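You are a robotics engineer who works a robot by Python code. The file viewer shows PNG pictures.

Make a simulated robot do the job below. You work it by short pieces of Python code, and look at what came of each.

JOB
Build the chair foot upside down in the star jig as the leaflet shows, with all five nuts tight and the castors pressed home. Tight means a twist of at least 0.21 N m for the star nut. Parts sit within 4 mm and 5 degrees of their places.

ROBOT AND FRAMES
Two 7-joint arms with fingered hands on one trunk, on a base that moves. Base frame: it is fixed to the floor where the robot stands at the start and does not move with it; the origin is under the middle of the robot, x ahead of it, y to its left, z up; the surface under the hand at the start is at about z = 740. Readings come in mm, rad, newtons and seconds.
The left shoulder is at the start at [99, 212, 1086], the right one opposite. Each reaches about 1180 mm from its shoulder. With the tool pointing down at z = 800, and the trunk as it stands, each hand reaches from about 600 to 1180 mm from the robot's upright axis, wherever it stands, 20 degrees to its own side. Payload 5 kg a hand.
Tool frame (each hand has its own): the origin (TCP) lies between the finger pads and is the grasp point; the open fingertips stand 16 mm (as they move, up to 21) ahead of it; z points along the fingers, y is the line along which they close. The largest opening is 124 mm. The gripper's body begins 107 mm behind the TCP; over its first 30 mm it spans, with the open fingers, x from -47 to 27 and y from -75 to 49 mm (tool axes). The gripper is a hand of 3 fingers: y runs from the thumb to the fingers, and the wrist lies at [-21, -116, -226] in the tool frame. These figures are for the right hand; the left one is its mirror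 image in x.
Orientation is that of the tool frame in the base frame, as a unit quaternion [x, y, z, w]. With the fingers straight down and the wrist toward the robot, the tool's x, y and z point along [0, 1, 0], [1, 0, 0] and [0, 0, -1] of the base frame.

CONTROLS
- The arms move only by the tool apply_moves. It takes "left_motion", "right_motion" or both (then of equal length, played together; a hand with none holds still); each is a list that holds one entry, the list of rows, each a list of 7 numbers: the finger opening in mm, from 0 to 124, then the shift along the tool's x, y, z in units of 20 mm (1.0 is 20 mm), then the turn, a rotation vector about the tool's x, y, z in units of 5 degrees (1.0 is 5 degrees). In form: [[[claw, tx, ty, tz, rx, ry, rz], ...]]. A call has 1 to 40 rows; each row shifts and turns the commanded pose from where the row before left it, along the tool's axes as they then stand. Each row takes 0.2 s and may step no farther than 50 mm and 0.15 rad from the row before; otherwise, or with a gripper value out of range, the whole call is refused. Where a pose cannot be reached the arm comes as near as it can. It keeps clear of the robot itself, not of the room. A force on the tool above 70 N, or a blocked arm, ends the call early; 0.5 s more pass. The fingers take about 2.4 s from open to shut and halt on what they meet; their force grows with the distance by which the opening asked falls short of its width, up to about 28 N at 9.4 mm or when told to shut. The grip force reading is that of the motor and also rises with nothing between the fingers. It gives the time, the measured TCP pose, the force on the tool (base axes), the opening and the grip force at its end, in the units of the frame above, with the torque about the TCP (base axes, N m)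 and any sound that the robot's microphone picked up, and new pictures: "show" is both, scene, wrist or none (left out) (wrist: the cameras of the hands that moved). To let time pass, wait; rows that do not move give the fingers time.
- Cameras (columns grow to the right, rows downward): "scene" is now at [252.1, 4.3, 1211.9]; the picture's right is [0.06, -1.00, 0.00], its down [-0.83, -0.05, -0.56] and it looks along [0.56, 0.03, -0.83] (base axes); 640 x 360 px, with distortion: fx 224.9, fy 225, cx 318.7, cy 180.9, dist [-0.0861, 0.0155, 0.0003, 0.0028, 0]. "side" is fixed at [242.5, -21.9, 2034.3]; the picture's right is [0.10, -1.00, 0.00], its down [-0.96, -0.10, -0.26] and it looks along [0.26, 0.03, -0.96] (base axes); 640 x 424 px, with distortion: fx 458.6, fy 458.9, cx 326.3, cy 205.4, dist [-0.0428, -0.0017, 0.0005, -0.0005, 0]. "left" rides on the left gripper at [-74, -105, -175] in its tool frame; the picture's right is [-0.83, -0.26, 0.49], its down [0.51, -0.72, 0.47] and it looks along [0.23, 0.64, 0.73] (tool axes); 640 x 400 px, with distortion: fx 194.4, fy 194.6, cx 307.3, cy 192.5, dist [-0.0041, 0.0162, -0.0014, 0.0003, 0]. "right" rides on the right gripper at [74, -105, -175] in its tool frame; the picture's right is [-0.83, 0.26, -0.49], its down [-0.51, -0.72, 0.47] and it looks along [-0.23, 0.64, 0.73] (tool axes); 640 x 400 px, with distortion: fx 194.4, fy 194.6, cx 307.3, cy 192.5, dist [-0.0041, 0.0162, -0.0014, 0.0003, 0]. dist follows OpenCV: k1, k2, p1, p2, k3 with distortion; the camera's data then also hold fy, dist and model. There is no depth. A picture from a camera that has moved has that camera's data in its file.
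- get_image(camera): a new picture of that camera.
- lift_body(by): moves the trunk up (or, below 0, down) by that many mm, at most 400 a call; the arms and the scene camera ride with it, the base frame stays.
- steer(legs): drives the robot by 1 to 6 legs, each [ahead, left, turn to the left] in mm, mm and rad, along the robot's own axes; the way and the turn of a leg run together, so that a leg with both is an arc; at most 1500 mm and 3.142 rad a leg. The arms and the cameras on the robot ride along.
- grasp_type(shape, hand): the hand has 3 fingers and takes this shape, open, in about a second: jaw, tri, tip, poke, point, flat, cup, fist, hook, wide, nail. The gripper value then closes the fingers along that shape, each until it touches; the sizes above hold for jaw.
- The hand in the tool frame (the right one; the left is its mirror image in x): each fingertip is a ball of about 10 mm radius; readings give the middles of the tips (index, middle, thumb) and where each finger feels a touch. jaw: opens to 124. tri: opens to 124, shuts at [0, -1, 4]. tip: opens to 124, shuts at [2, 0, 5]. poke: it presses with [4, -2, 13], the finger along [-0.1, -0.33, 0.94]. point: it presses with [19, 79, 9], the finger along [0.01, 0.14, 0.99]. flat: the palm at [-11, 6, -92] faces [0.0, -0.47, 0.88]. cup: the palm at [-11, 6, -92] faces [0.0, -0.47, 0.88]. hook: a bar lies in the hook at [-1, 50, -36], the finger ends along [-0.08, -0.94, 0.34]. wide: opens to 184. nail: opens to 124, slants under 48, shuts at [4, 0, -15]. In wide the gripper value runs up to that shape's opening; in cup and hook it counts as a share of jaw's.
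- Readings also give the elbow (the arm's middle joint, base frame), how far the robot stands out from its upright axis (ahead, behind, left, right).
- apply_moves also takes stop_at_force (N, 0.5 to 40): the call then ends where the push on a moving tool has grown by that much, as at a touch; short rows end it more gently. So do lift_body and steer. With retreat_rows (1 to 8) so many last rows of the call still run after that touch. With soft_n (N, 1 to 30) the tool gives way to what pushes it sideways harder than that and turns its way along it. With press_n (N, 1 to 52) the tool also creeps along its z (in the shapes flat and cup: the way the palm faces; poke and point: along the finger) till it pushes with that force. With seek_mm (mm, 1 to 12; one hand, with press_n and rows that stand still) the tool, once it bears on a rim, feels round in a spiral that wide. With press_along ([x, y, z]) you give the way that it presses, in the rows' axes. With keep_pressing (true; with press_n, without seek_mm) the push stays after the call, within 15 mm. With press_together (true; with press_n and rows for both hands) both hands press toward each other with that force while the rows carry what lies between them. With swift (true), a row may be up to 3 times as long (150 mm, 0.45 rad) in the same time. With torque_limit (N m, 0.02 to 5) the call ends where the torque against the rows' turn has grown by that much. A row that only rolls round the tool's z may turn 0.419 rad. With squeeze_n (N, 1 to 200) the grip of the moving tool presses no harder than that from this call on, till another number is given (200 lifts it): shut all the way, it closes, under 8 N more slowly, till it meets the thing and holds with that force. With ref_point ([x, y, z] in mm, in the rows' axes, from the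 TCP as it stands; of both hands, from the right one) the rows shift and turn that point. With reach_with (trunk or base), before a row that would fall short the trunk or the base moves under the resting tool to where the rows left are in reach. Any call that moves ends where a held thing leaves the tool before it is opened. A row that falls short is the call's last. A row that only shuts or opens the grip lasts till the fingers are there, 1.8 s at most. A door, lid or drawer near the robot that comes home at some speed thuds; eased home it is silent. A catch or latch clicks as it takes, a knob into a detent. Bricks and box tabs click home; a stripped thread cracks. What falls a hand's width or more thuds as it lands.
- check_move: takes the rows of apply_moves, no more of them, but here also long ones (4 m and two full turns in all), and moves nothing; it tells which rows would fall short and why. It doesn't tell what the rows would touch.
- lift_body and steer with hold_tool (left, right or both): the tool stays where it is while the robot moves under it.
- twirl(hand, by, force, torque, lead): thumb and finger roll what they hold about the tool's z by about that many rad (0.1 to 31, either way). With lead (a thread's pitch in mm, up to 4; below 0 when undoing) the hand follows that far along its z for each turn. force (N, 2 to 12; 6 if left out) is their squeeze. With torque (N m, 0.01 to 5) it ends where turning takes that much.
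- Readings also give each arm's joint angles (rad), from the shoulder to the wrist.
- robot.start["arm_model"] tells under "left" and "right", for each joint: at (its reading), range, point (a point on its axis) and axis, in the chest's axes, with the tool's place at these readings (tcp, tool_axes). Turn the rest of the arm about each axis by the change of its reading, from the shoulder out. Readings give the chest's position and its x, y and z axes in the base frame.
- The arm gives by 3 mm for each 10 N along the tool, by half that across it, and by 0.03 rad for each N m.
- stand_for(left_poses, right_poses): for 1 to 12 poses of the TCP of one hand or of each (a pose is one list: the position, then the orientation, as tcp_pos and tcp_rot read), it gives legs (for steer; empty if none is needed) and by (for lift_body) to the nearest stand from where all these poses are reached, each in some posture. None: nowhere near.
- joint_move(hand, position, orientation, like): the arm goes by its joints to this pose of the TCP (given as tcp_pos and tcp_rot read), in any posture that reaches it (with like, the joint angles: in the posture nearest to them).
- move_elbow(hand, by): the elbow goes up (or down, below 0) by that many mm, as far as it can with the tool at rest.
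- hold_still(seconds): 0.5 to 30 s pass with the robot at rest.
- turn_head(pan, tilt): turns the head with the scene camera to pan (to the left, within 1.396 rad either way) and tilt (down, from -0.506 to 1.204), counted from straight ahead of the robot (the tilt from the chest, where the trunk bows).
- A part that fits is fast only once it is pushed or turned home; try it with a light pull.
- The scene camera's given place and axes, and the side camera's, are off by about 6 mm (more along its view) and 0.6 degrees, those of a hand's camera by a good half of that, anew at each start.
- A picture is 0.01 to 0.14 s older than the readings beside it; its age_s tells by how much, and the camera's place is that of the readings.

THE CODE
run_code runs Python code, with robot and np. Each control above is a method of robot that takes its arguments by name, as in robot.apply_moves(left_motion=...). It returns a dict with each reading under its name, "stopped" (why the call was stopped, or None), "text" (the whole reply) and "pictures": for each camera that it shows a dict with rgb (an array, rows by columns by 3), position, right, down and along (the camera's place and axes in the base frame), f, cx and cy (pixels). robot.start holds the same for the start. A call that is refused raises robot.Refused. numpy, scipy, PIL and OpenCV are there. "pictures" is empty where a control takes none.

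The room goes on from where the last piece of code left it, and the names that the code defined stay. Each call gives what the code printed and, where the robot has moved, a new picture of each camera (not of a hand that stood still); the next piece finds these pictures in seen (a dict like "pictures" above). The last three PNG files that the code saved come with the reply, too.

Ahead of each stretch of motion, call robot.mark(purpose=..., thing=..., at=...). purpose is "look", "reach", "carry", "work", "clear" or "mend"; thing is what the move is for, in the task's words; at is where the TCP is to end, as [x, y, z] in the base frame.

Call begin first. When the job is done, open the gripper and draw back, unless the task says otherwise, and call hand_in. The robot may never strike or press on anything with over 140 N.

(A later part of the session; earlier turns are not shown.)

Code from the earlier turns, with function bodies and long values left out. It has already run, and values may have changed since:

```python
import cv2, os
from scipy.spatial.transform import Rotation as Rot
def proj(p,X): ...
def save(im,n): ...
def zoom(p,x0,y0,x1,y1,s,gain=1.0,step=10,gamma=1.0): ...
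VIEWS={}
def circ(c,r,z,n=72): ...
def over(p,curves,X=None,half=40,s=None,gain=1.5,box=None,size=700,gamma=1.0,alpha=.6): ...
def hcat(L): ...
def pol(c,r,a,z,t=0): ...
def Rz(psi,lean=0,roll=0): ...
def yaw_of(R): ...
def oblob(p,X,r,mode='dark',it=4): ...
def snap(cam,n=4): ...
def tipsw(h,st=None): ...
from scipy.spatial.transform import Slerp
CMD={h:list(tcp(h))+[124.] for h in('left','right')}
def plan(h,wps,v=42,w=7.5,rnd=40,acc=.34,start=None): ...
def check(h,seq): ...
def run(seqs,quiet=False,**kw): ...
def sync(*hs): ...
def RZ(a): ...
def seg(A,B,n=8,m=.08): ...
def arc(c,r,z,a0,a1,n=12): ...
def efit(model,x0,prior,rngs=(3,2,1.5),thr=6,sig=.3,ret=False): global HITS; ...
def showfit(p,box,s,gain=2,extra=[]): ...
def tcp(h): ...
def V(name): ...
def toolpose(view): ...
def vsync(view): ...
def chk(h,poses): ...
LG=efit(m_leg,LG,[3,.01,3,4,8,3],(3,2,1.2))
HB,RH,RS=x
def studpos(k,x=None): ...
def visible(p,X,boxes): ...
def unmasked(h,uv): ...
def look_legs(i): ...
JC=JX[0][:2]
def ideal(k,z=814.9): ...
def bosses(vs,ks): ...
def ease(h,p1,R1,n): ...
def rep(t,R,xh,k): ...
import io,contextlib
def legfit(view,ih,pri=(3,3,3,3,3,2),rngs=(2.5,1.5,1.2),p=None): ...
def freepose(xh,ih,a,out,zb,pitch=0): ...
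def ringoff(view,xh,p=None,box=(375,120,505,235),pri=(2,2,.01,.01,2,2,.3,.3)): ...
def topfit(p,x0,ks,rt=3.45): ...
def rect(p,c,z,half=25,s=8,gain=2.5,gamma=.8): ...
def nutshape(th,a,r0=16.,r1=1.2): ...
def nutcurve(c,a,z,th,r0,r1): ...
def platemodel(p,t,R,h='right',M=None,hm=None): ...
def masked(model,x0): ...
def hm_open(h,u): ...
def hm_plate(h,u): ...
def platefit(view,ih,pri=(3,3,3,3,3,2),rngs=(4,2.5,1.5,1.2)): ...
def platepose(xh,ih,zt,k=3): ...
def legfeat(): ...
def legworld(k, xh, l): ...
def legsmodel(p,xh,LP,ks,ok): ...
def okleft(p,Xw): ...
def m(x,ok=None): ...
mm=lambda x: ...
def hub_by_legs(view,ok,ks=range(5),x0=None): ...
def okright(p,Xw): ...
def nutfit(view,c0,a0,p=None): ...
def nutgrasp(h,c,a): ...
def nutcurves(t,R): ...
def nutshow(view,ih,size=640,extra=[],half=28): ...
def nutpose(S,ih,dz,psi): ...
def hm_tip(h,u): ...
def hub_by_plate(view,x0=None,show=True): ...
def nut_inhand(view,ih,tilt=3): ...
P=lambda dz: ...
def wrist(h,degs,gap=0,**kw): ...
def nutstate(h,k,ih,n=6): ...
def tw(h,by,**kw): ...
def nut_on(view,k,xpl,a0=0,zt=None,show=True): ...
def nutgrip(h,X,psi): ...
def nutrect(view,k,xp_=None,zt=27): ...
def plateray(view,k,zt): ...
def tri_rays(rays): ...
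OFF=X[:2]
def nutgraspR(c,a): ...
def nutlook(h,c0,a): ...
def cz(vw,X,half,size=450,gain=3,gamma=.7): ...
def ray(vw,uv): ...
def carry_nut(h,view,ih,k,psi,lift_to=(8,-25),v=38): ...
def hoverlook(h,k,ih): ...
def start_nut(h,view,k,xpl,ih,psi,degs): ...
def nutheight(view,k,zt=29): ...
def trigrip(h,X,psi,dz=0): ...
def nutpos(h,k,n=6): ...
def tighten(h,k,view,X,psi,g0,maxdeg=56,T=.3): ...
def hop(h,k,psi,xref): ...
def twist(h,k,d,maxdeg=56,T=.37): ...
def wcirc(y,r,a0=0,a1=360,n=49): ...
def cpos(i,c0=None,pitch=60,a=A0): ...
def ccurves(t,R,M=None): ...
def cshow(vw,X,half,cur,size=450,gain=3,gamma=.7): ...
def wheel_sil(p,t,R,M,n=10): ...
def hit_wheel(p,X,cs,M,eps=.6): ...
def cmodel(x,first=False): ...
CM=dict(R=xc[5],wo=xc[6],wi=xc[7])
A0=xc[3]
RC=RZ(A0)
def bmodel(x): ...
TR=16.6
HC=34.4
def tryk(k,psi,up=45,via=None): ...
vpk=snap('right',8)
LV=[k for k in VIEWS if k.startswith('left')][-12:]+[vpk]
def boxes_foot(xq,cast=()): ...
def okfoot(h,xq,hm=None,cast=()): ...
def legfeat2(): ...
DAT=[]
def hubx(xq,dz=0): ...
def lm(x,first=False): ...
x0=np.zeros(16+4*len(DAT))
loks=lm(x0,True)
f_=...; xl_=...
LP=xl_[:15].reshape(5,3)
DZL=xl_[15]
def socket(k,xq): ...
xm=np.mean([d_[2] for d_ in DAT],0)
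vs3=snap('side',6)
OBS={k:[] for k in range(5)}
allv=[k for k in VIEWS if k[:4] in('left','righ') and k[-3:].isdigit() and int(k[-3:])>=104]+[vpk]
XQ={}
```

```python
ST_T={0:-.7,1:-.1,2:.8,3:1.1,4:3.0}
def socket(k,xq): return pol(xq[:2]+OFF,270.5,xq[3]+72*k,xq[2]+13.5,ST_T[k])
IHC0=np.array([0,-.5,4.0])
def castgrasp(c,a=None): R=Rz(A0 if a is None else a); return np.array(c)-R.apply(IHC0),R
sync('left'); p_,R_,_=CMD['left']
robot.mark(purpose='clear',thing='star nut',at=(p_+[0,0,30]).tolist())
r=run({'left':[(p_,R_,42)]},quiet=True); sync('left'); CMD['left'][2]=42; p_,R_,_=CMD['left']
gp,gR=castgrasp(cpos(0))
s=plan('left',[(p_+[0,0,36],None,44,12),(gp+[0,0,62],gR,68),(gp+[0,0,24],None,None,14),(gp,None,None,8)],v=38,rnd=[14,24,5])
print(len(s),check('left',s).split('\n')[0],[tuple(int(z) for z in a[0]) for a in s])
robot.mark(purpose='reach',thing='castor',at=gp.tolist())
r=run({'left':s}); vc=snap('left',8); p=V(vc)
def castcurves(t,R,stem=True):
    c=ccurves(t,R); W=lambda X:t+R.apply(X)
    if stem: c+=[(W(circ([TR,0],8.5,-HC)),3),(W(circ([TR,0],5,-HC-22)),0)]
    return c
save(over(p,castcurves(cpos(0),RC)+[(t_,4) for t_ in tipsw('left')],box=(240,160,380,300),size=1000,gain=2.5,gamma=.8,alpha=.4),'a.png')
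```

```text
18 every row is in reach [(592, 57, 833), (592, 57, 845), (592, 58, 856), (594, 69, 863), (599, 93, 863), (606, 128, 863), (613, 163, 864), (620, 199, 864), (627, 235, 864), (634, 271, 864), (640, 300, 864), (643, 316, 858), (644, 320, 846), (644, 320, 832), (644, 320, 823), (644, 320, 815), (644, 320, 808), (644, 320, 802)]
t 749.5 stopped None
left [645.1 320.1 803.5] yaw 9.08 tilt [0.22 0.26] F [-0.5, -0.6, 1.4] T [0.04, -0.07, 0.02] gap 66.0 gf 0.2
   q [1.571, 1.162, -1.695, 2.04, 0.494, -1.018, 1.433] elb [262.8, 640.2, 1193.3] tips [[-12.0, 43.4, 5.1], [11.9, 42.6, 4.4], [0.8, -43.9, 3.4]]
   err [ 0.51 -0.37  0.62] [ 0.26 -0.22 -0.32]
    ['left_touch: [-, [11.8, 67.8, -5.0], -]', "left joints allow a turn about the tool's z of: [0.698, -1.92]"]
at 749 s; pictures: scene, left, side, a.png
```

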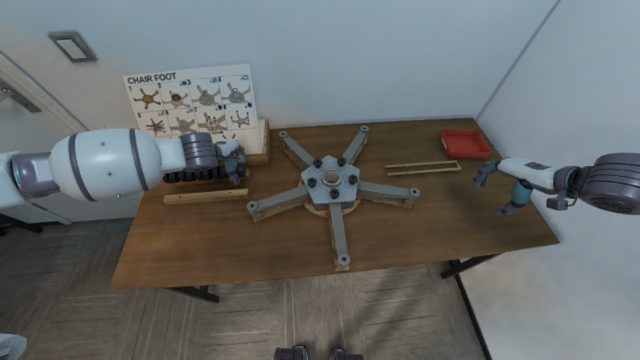

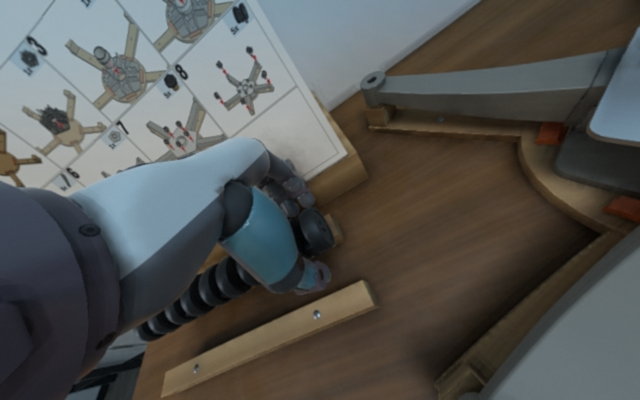

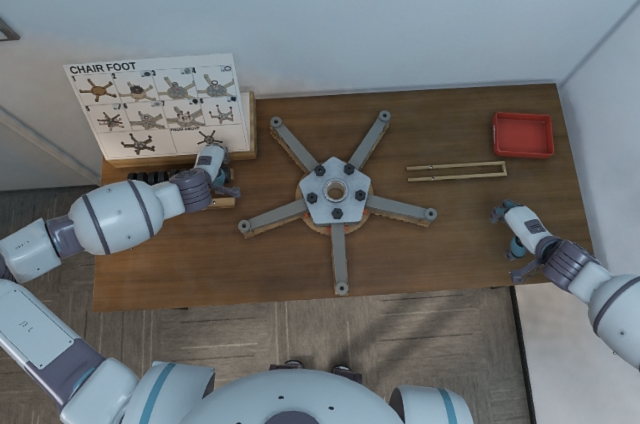

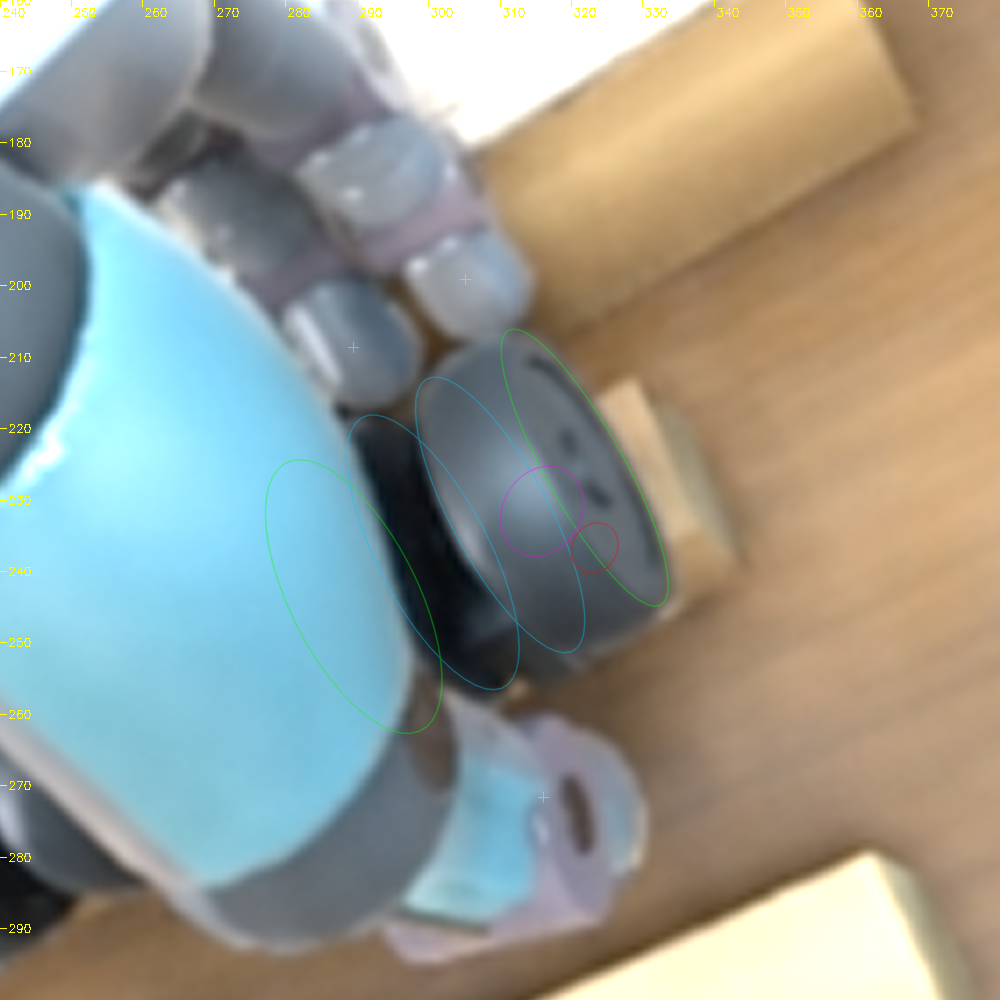

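```python
HCM=np.array([[0,400],[0,150],[245,130],[275,148],[300,175],[315,198],[313,207],[299,212],[288,218],[299,254],[318,258],[332,272],[328,290],[290,296],[230,300],[100,400]],np.float32)
def castfit(view,ih,pri=(2,2,2,2,.5,2),mask=None,rngs=(2.5,1.5,1.2)):
    p=V(view); tp,tR=toolpose(view); mask=HCM if mask is None else mask; t0=tp+tR.apply(ih[0]); R0=tR*ih[1]
    P=lambda x:(t0+R0.apply(x[:3]),R0*Rot.from_rotvec(np.radians(x[3:6])))
    def m(x,first=False):
        t,R=P(x); o=R.inv().apply(p['position']-t); ac=np.degrees(np.arctan2(o[2],o[0])); ph=np.degrees(np.arccos(CM['R']/np.hypot(o[0],o[2]))); W=lambda XD:(p,t+R.apply(XD[0]),R.apply(XD[1]),dict(n_avg=1))
        L=[W(wcirc(-CM['wo'],CM['R'],ac+180-85,ac+180+85,20)),W(wcirc(-CM['wi'],CM['R'],ac-75,ac+75,18)),W(wcirc(CM['wi'],CM['R']+.5,ac-80,ac+80,14))]
        for sg in(-1,1):
            a_=np.radians(ac+sg*ph); r_=CM['R']+.9; L.append(W(seg([r_*np.cos(a_),-19,r_*np.sin(a_)],[r_*np.cos(a_),-9,r_*np.sin(a_)],5,0)))
        if first: return [np.array([cv2.pointPolygonTest(mask,(float(u[0]),float(u[1])),True)<-1 for u in proj(p,l[1])]) for l in L]
        return [(p,l[1][o_],l[2][o_],l[3]) for l,o_ in zip(L,oks) if o_.any()]
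    oks=m(np.zeros(6),True); x=efit(m,np.zeros(6),pri,rngs,thr=3); t,R=P(x); ih2=(tR.inv().apply(t-tp),tR.inv()*R)
    print('castor in tool',ih2[0].round(2),'turn',np.degrees((ih2[1]*IHR0.inv()).as_rotvec()).round(1))
    return t,R,ih2,showfit(p,(270,190,350,280),7,2.5)
IHR0=Rz(0).inv()
tp,tR=toolpose(vc); ihc=(tR.inv().apply(cpos(0)-tp),tR.inv()*RC)
t,R,ihc,A=castfit(vc,ihc,pri=(2,2,.7,.3,.3,.5))
vsync(vc); p_,R_,_=CMD['left']; d=R_.apply((ihc[0]-IHC0)*[1,1,0]); print(d)
r=run({'left':[(p_+d,R_,56),(p_+d,R_,0),(p_+d,R_,0)]},squeeze_n=200)
HCM2=np.array([[0,400],[0,150],[245,130],[275,148],[305,178],[319,203],[316,211],[301,216],[290,222],[296,246],[316,247],[330,262],[327,282],[290,290],[230,300],[100,400]],np.float32)
vc2=snap('left',8); t,R,ihc2,B=castfit(vc2,(ihc[0]-R_.inv().apply(d),ihc[1]),pri=(2,2,1,1,.3,1),mask=HCM2); save(hcat([A,B]),'a.png')
```

```text
efit n 36 med 0.15 out 0 x [-0.35 -0.22 -0.11 -0.56  0.   -0.24] sd [0.37 0.24 0.67 0.33 0.3  0.39]
castor in tool [ 1.05 -0.53  4.21] turn [ 0.2 -0.6 -0. ]
vsync [-0.6 -0.9 -0.5] [-0.14 -0.01  0.04]
[-0.19338288  1.03303634  0.00149689]
t 751.1 stopped None
left [644.6 320.4 802.6] yaw 9.17 tilt [0.07 0.09] F [0.2, -0.3, 0.0] T [0.03, 0.04, -0.02] gap 40.9 gf 28.4
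   q [1.571, 1.164, -1.695, 2.039, 0.497, -1.016, 1.429] elb [259.6, 636.7, 1192.6] tips [[-12.0, 30.4, 5.3], [13.0, 29.3, 4.2], [-0.7, -30.4, 2.8]]
   err [ 0.34  0.22 -0.39] [-0.04  0.16  0.04]
    ['left_touch: [[-11.9, 22.5, 4.1], [13.3, 22.7, 3.9], [-0.5, -23.8, 2.4]]', "left joints allow a turn about the tool's z of: [0.698, -1.92]"]
efit n 30 med 0.13 out 0 x [-0.61  0.53 -0.41 -0.69  0.    0.62] sd [0.48 0.35 1.02 0.39 0.3  0.54]
castor in tool [ 0.53 -1.11  4.63] turn [ 0.2 -1.3 -0.7]
at 751 s; pictures: scene, left, side, a.png
```

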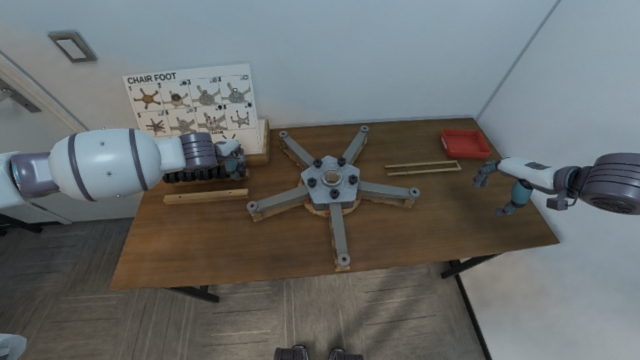

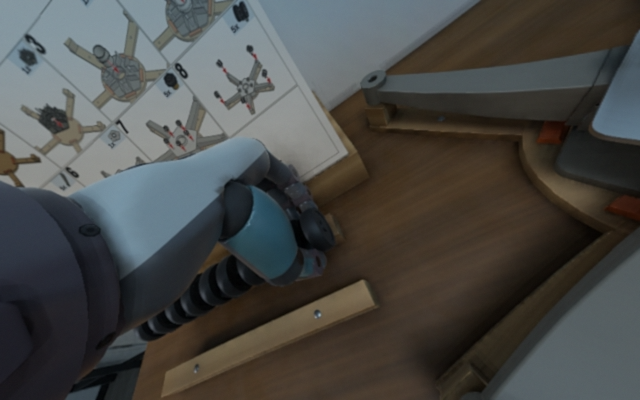

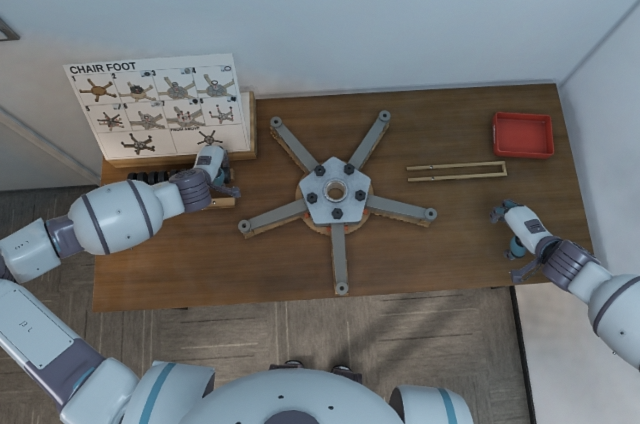

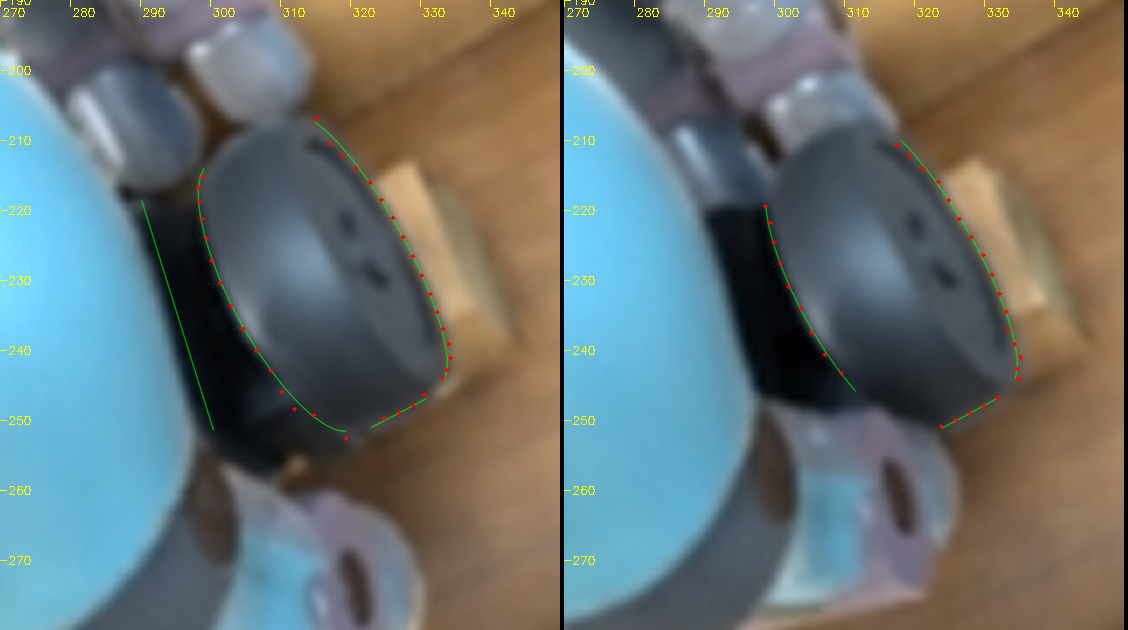

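```python
ihc=(ihc2[0],Slerp([0,1],Rot.concatenate([ihc[1],ihc2[1]]))(.3)); sync('left'); CMD['left'][2]=0; p_,R_,_=CMD['left']
robot.mark(purpose='carry',thing='castor',at=(ideal(1)+[0,0,38]).tolist())
r=run({'left':[(p_+[0,0,z],R_,0) for z in [2,5,9,14,19,24,29,34]]},stop_at_force=7)
vc3=snap('left',8); t,R,ih3,B=castfit(vc3,ihc,pri=(2,2,1,1,.3,1),mask=HCM2)
vs_=snap('scene',10); A=over(V(vs_),castcurves(t,R),X=t-[0,0,25],half=22,size=630,gain=2.5,gamma=.8,alpha=.35)
save(hcat([B,A]),'a.png')
```

```text
t 753.1 stopped None
left [644.8 321.5 837.4] yaw 9.24 tilt [0.24 0.1 ] F [0.0, 0.5, -1.4] T [0.01, 0.02, 0.04] gap 38.5 gf 27.9
   q [1.649, 1.192, -1.702, 2.086, 0.56, -1.051, 1.398] elb [260.3, 643.3, 1207.7] tips [[-12.4, 29.4, 5.2], [13.4, 28.8, 5.2], [-0.1, -30.9, 3.2]]
   err [0.2 1.1 0.8] [ 0.01 -0.16  0.07]
    ['left_touch: [[-12.2, 21.9, 4.2], [12.8, 22.4, 3.5], [0.0, -23.7, 2.9]]', "left joints allow a turn about the tool's z of: [4.014, -1.92]"]
efit n 29 med 0.18 out 1 x [-1.35  0.49 -0.68 -1.57  0.    1.16] sd [0.56 0.39 1.18 0.43 0.3  0.55]
castor in tool [ 1.01 -2.47  5.31] turn [ 0.3 -2.4 -1.4]
at 753 s; pictures: scene, left, side, a.png
```

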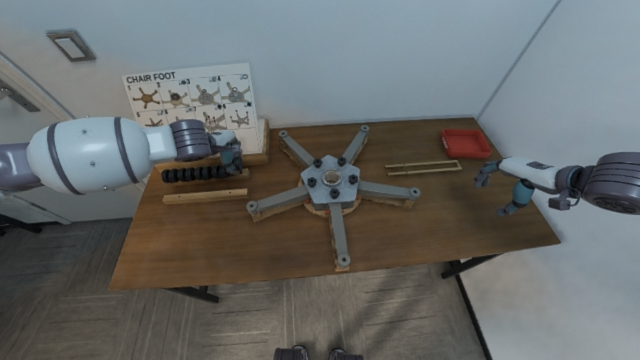

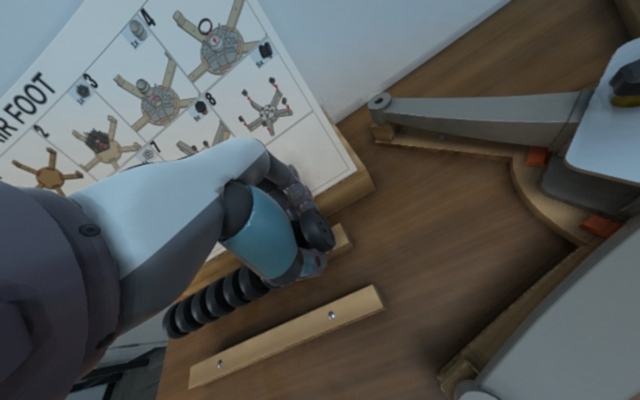

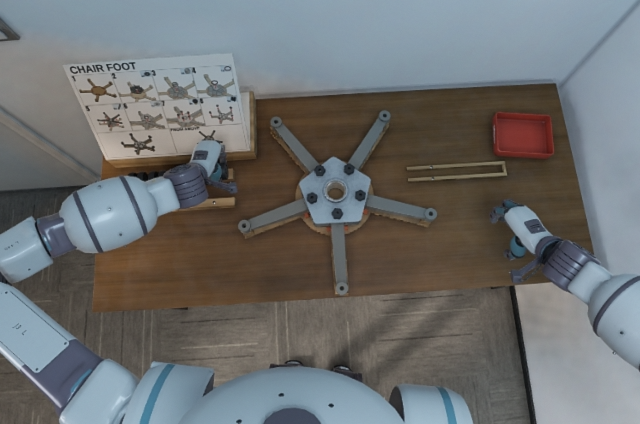

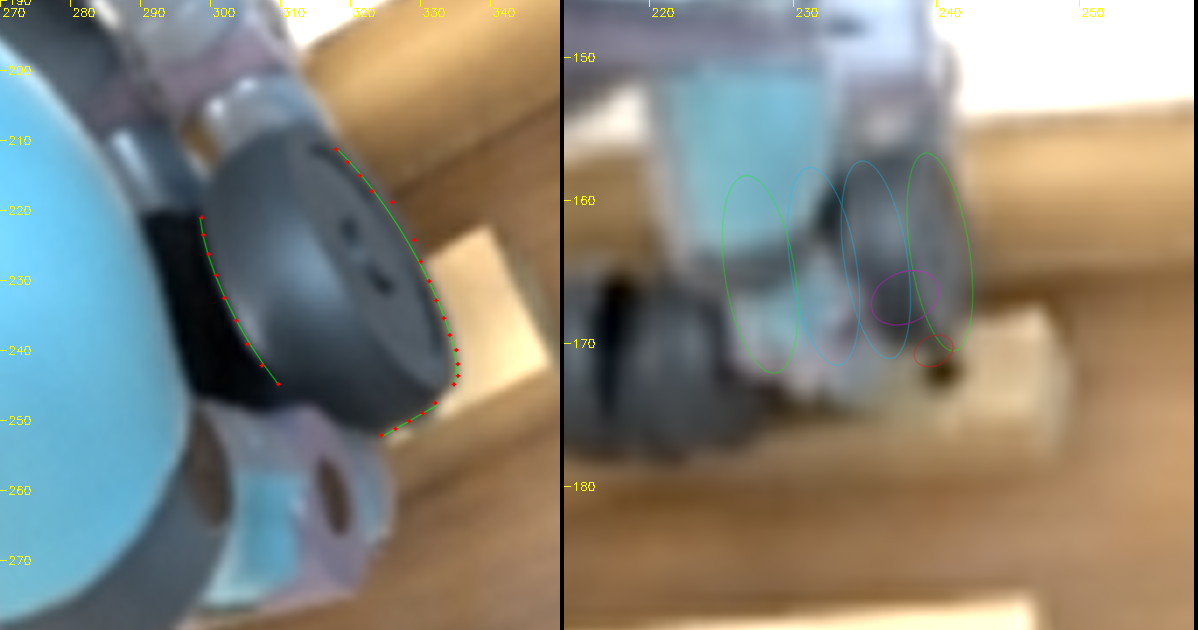

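```python
import inspect
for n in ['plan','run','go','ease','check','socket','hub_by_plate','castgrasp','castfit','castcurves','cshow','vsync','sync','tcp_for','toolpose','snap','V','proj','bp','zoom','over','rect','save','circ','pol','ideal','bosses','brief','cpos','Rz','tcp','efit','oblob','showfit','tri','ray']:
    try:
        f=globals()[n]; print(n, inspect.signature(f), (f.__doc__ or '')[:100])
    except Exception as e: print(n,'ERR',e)
print(CMD)
print(tcp('left'), tcp('right'))
print(ihc, ih3)
s=snap('side',1); sc=snap('scene',1); l=snap('left',1); r=snap('right',1)
print(type(s), s.keys() if isinstance(s,dict) else '')
```

```text
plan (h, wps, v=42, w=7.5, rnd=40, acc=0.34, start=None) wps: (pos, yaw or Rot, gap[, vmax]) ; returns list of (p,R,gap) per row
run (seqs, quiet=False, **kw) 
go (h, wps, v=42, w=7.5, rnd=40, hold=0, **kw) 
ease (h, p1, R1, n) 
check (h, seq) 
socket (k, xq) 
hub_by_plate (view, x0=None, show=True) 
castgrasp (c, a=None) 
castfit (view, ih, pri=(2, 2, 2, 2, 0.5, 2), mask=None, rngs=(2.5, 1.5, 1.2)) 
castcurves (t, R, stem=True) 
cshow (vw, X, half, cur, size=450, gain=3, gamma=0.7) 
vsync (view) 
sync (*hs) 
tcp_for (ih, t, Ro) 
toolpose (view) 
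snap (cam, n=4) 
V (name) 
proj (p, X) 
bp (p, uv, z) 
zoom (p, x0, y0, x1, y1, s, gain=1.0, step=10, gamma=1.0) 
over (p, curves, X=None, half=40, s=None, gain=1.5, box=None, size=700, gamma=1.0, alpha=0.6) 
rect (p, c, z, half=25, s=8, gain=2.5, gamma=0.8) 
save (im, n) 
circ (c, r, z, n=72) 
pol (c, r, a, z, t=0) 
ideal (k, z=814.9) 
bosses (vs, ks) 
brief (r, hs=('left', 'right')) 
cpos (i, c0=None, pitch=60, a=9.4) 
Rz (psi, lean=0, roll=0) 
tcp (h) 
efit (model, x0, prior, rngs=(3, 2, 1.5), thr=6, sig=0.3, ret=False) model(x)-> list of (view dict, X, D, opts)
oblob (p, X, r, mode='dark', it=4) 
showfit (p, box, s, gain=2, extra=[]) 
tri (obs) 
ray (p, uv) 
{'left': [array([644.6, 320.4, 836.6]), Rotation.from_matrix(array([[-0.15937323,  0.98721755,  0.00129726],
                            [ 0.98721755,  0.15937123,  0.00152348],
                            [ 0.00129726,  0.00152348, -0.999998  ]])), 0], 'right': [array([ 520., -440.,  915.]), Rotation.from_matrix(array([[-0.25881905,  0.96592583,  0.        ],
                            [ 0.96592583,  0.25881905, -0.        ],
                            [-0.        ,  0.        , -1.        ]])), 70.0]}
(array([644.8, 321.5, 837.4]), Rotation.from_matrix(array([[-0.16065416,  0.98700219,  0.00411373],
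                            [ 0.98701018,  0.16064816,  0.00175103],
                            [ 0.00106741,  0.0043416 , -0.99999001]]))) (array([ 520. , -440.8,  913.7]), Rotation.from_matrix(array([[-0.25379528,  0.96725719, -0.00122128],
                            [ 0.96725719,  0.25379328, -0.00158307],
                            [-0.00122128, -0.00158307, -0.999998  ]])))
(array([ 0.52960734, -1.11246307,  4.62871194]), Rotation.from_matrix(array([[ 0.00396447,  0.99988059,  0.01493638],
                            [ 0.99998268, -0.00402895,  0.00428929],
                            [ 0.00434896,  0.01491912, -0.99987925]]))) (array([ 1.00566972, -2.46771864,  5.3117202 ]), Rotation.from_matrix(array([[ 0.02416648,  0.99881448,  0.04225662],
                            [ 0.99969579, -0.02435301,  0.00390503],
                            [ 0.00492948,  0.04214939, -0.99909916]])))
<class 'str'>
at 753 s; pictures: none, as the robot has not moved
```

```python
print(s,sc,l,r)
vs=V(s); vl=V(l); vr=V(r); vsc=V(sc)
print(vs.keys())
save(zoom(vs,0,0,640,424,2,step=50),'a.png')
save(zoom(vl,0,0,640,400,2,gain=1.5,step=50),'b.png')
save(zoom(vr,0,0,640,400,2,gain=1.5,step=50),'c.png')
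import dis
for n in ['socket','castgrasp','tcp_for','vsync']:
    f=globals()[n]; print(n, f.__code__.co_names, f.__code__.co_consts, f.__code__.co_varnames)
```

```text
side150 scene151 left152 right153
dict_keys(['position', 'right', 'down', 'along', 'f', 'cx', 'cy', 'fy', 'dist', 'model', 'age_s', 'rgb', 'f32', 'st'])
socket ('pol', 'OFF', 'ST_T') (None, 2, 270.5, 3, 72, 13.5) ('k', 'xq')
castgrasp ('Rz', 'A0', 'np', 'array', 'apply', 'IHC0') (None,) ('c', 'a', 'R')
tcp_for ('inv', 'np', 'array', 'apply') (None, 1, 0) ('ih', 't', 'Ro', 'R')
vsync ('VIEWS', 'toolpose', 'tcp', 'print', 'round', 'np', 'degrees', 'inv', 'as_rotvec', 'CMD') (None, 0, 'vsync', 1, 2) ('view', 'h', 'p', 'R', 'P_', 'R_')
at 753 s; pictures: a.png, b.png, c.png
```

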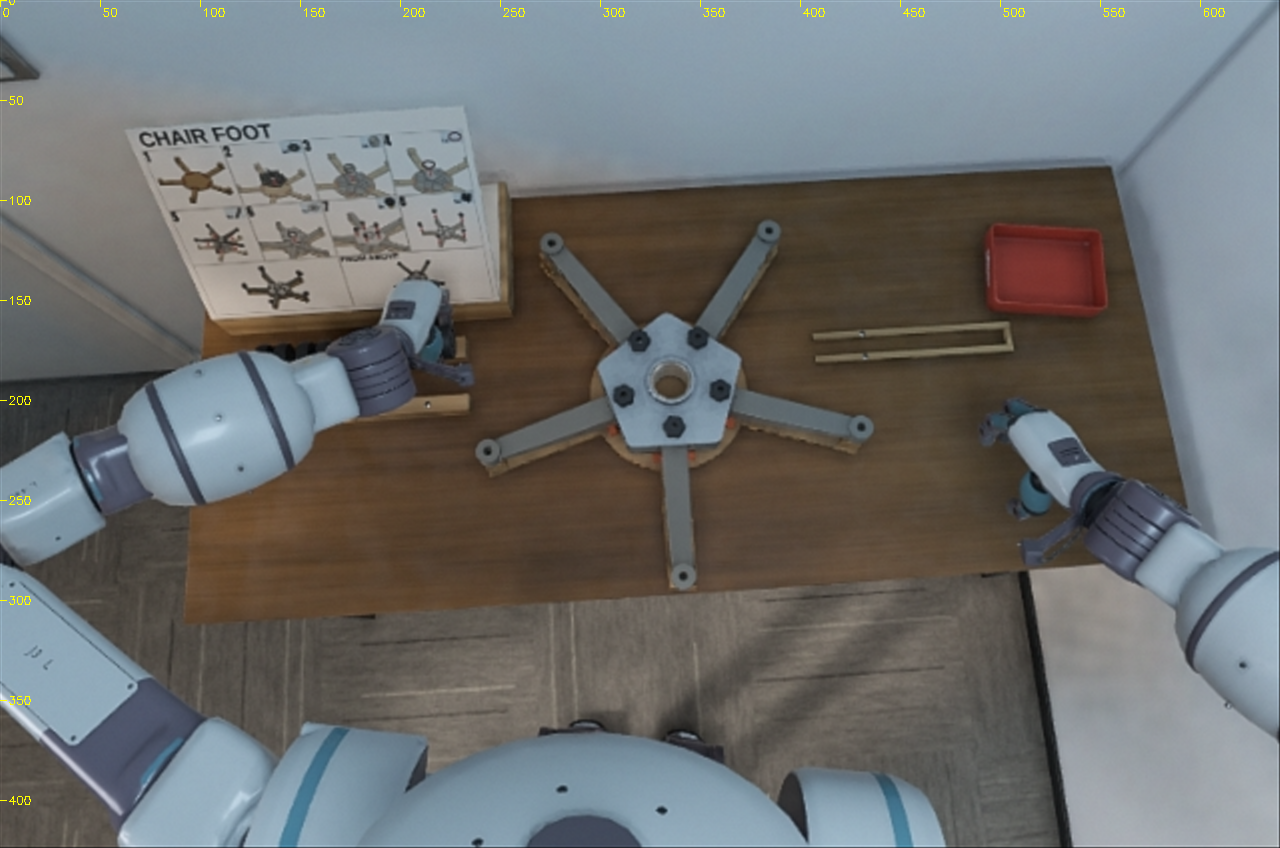

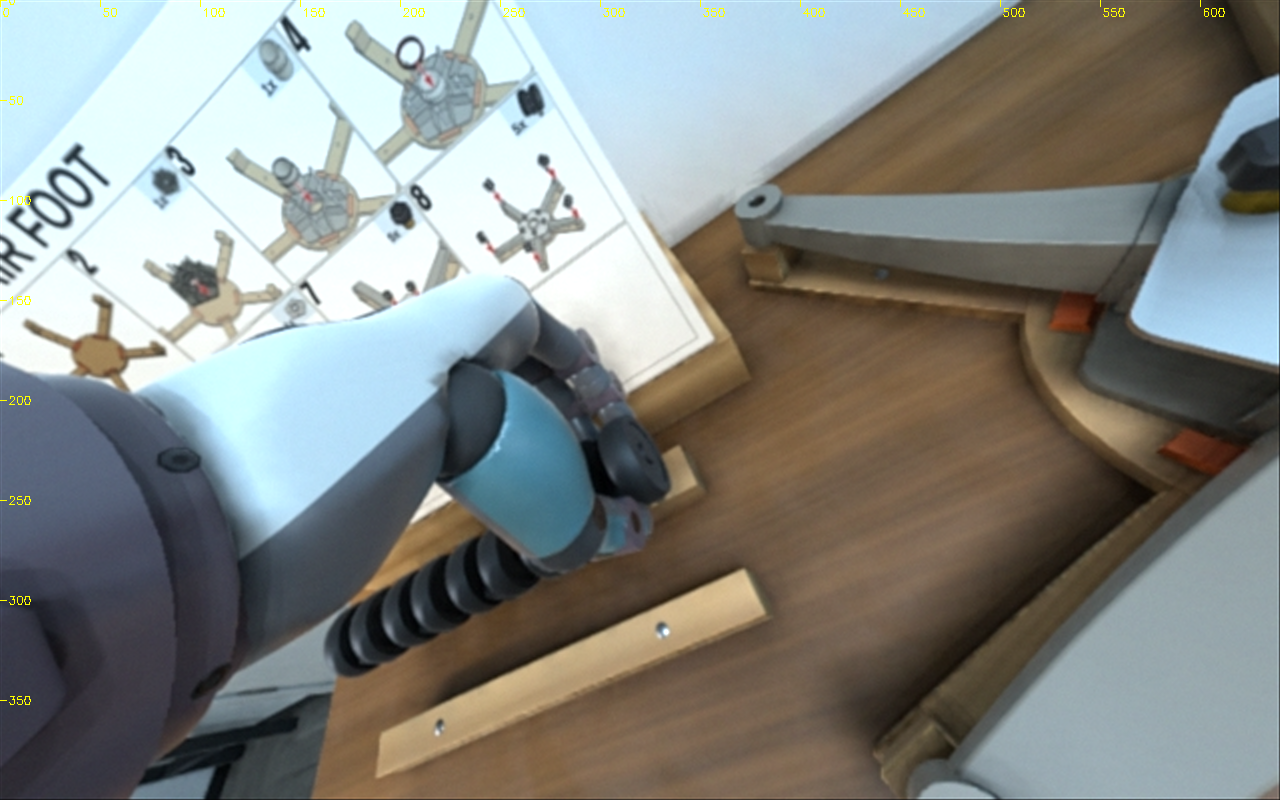

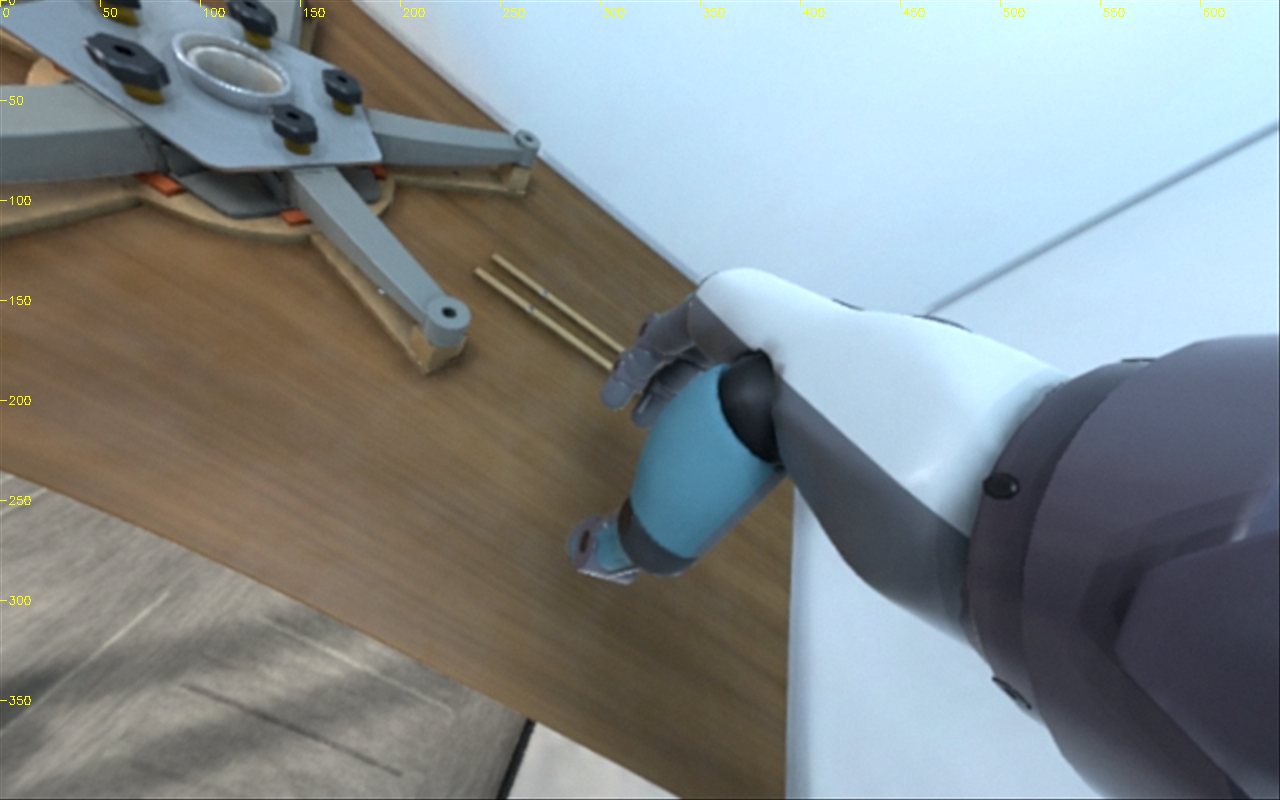

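```python
print(bosses(s,range(5)) if True else '')
b=oblob(vr,np.array([586,-277,815.8]),5.5)
print(b)
S1=np.array([586.,-277.,815.8])
R1=Rz(-100)
def stem_off(ih):  # stem axis point (at collar) in tool frame
    return ih[0]+ih[1].apply([TR,0,-HC])
print(stem_off(ihc),stem_off(ih3))
so=np.array([0.6,15.5,39.2])
P1=S1-R1.apply(so); print(P1)
seq=plan('left',[((644,312,872),8,0,25),((632,200,905),-18,0),((597,-190,905),-92,0),((P1[0],P1[1],888),-100,0,25)])
print(len(seq)); check('left',seq)
```

```text
boss 0 off [-1.   0.7] 10.7
boss 1 off [-0.5 -2.6] 11.1
boss 2 off [ 1.9 -2.5] 10.2
boss 3 off [ 1.9 -0.8] 10.5
boss 4 off [-1.6 -1.4] 10.3
None
(array([ 584.61635806, -274.71854941,  815.8       ]), np.float64(7.490134674349528), np.float32(43.238564))
[ 0.08160593 15.33969784 39.09675071] [-0.04679425 13.99289835 39.76256066]
[ 588.1006621  -261.63129092  855.        ]
21
at 753 s; pictures: scene, side
```

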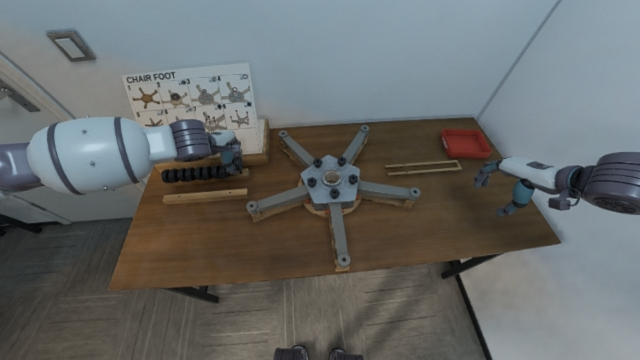

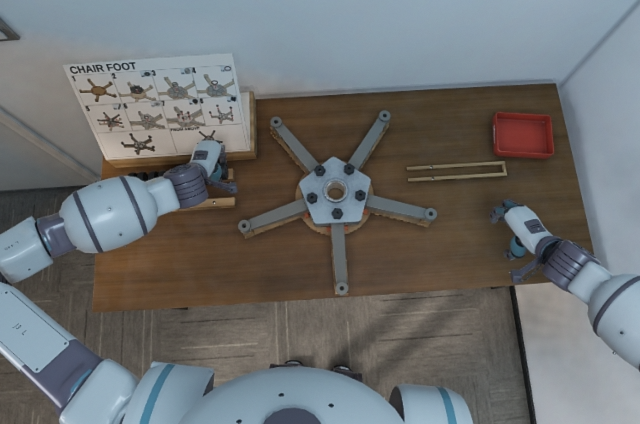

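```python
print(check('left',seq))
for p,R,g in seq: print(np.round(p,1), round(yaw_of(R),1), g)
```

```text
every row is in reach
left fingertips at the last pose, as now bent (base frame): [[573.0, -289.0, 883.0], [597.0, -293.0, 883.0], [595.0, -231.0, 885.0]]
[644.5 318.9 843. ] 9.0 0.0
[644.  313.  861.4] 8.3 0.0
[642.5 297.8 873.8] 5.8 0.0
[640.  274.9 882.9] -0.6 0.0
[636.7 243.9 892.1] -7.8 0.0
[633.4 212.8 900. ] -15.0 0.0
[630.1 177.9 904.4] -22.2 0.0
[626.6 140.1 905. ] -29.4 0.0
[623.2 102.3 905. ] -36.5 0.0
[619.8  64.4 905. ] -43.7 0.0
[616.4  26.5 905. ] -50.9 0.0
[613.  -11.4 905. ] -58.1 0.0
[609.6 -49.2 905. ] -65.3 0.0
[606.2 -87.1 905. ] -72.5 0.0
[ 602.8 -125.   905. ] -79.7 0.0
[ 599.5 -162.3  904.8] -86.8 0.0
[ 596.7 -189.8  902.8] -92.1 0.0
[ 594.1 -213.3  899.2] -94.6 0.0
[ 591.2 -236.5  894. ] -97.2 0.0
[ 588.9 -255.3  889.5] -99.3 0.0
[ 588.1 -261.6  888. ] -100.0 0.0
at 753 s; pictures: scene, side
```

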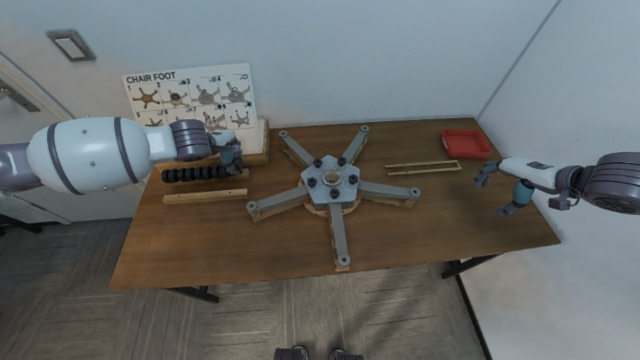

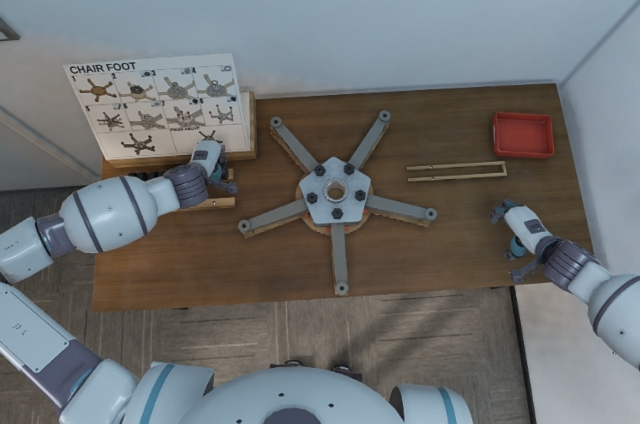

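```python
robot.mark(purpose='carry',thing='castor',at=[588,-261,854])
r=run({'left':seq})
l=snap('left',3); rr=snap('right',3); sc=snap('scene',3)
vl=V(l); vr=V(rr); vsc=V(sc)
save(zoom(vl,0,0,640,400,2,gain=1.5,step=50),'a.png')
save(zoom(vr,170,80,290,190,8,gain=1.5,step=10),'b.png')
save(zoom(vsc,380,150,450,220,12,gain=1.5,step=10),'c.png')
```

```text
t 757.7 stopped None
left [ 590.3 -264.   887.3] yaw -100.10 tilt [0.12 0.1 ] F [0.4, 0.3, -1.1] T [0.02, -0.03, 0.02] gap 38.3 gf 28.0
   q [1.805, 0.192, -1.724, 1.58, 1.679, -0.791, -0.466] elb [528.4, 269.1, 1199.7] tips [[-12.1, 27.8, 4.8], [13.4, 28.8, 5.2], [0.6, -30.2, 3.3]]
   err [ 2.2  -2.37 -0.7 ] [ 0.1  -0.12 -0.1 ]
    ['left_touch: [[-12.3, 22.0, 3.9], [13.6, 21.7, 3.9], [1.1, -24.0, 3.3]]', "left joints allow a turn about the tool's z of: [2.618, -3.142]"]
at 758 s; pictures: scene, left, side, a.png, b.png, c.png
```

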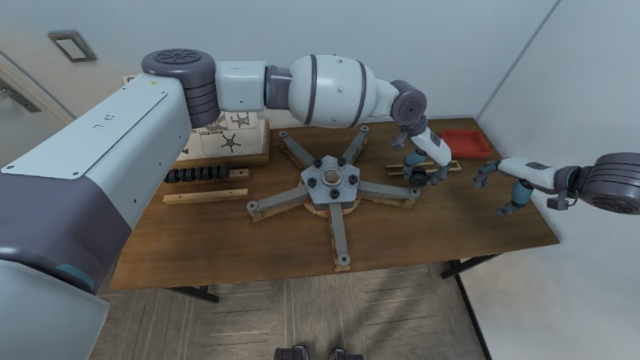

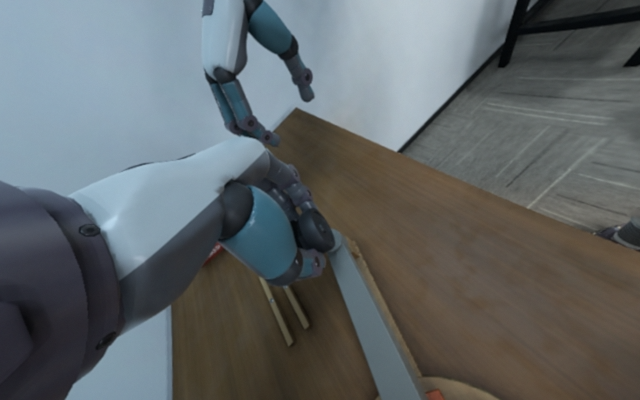

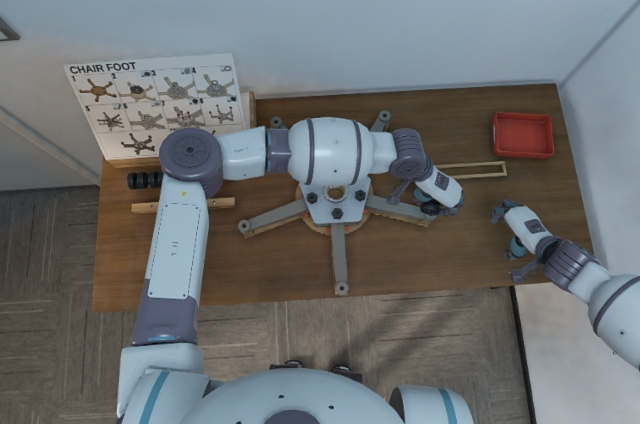

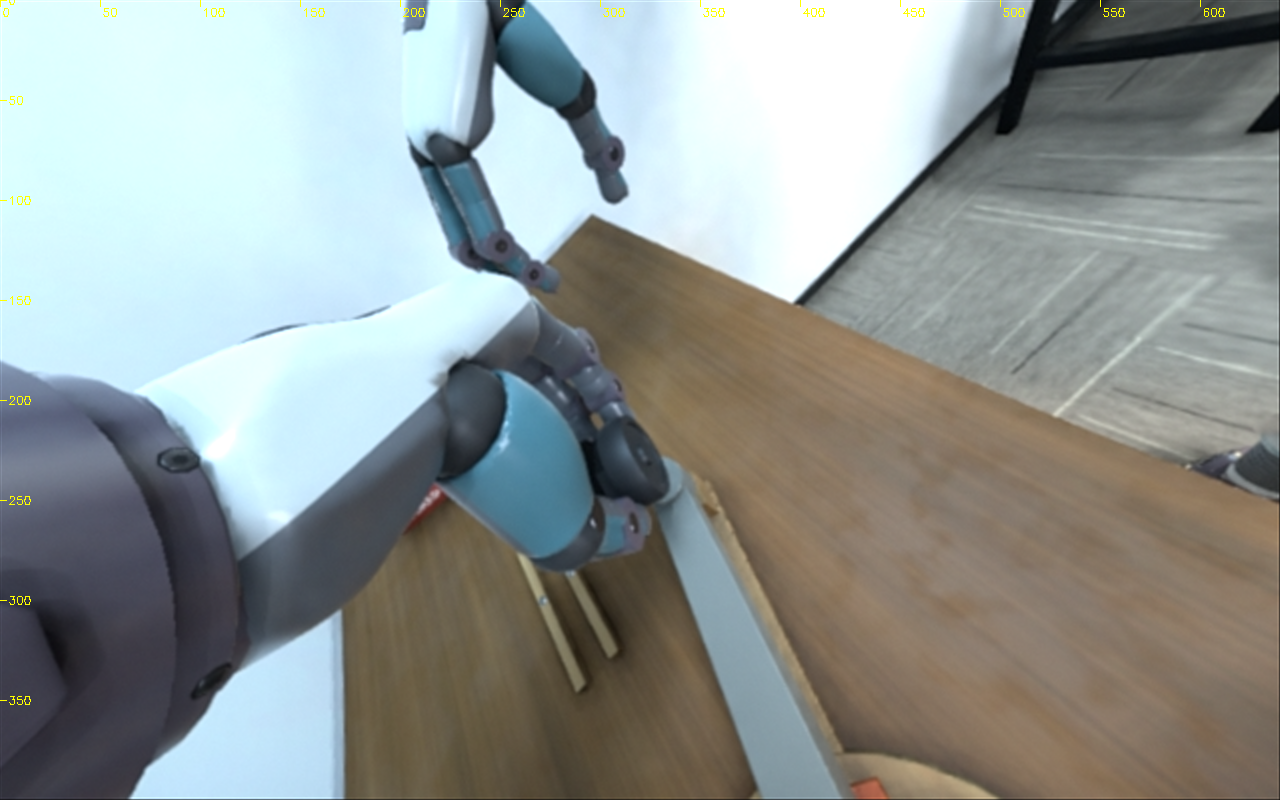

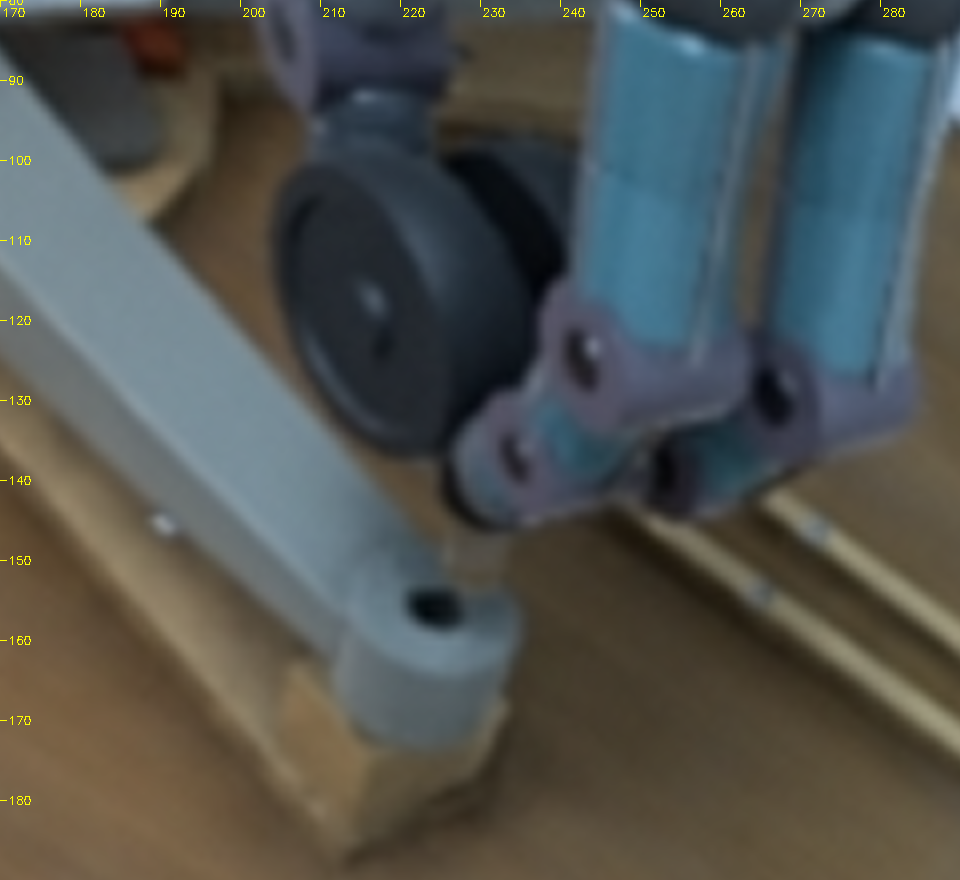

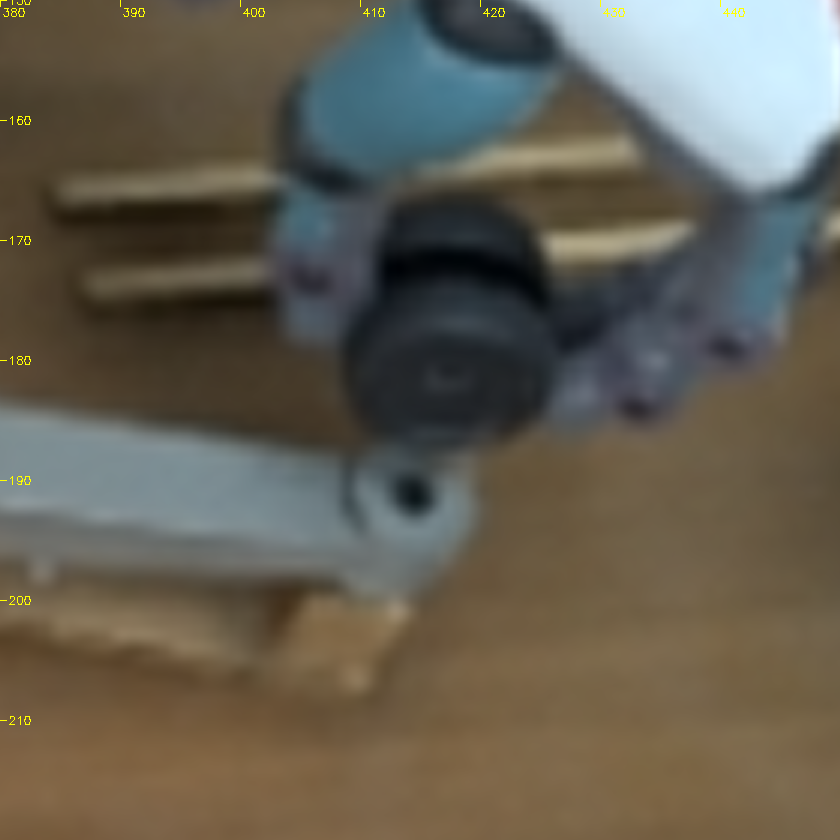

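```python
rr=snap('right',8); vr=V(rr); sc=snap('scene',8); vsc=V(sc); l=snap('left',6); vl=V(l)
save(hcat([zoom(vr,210,135,245,170,20,gain=2.0,step=5),zoom(vsc,400,172,430,207,20,gain=2.0,step=5)]),'a.png')
save(zoom(vl,290,200,370,290,10,gain=2.0,step=10),'b.png')
print(vr['position'],vsc['position'],vl['position'])
print(toolpose(l))
```

```text
[ 397.62582752 -398.13918814 1091.47127731] [ 192.38756026    5.35812064 1420.62056312] [ 534.88195378 -146.05062205 1062.92297665]
(array([ 590.48738522, -263.51596618,  887.60863593]), Rotation.from_matrix(array([[ 0.98506701, -0.17216759,  0.00113997],
                            [-0.17216921, -0.98506622,  0.00151969],
                            [ 0.00086131, -0.00169326, -0.9999982 ]])))
at 758 s; pictures: a.png, b.png
```

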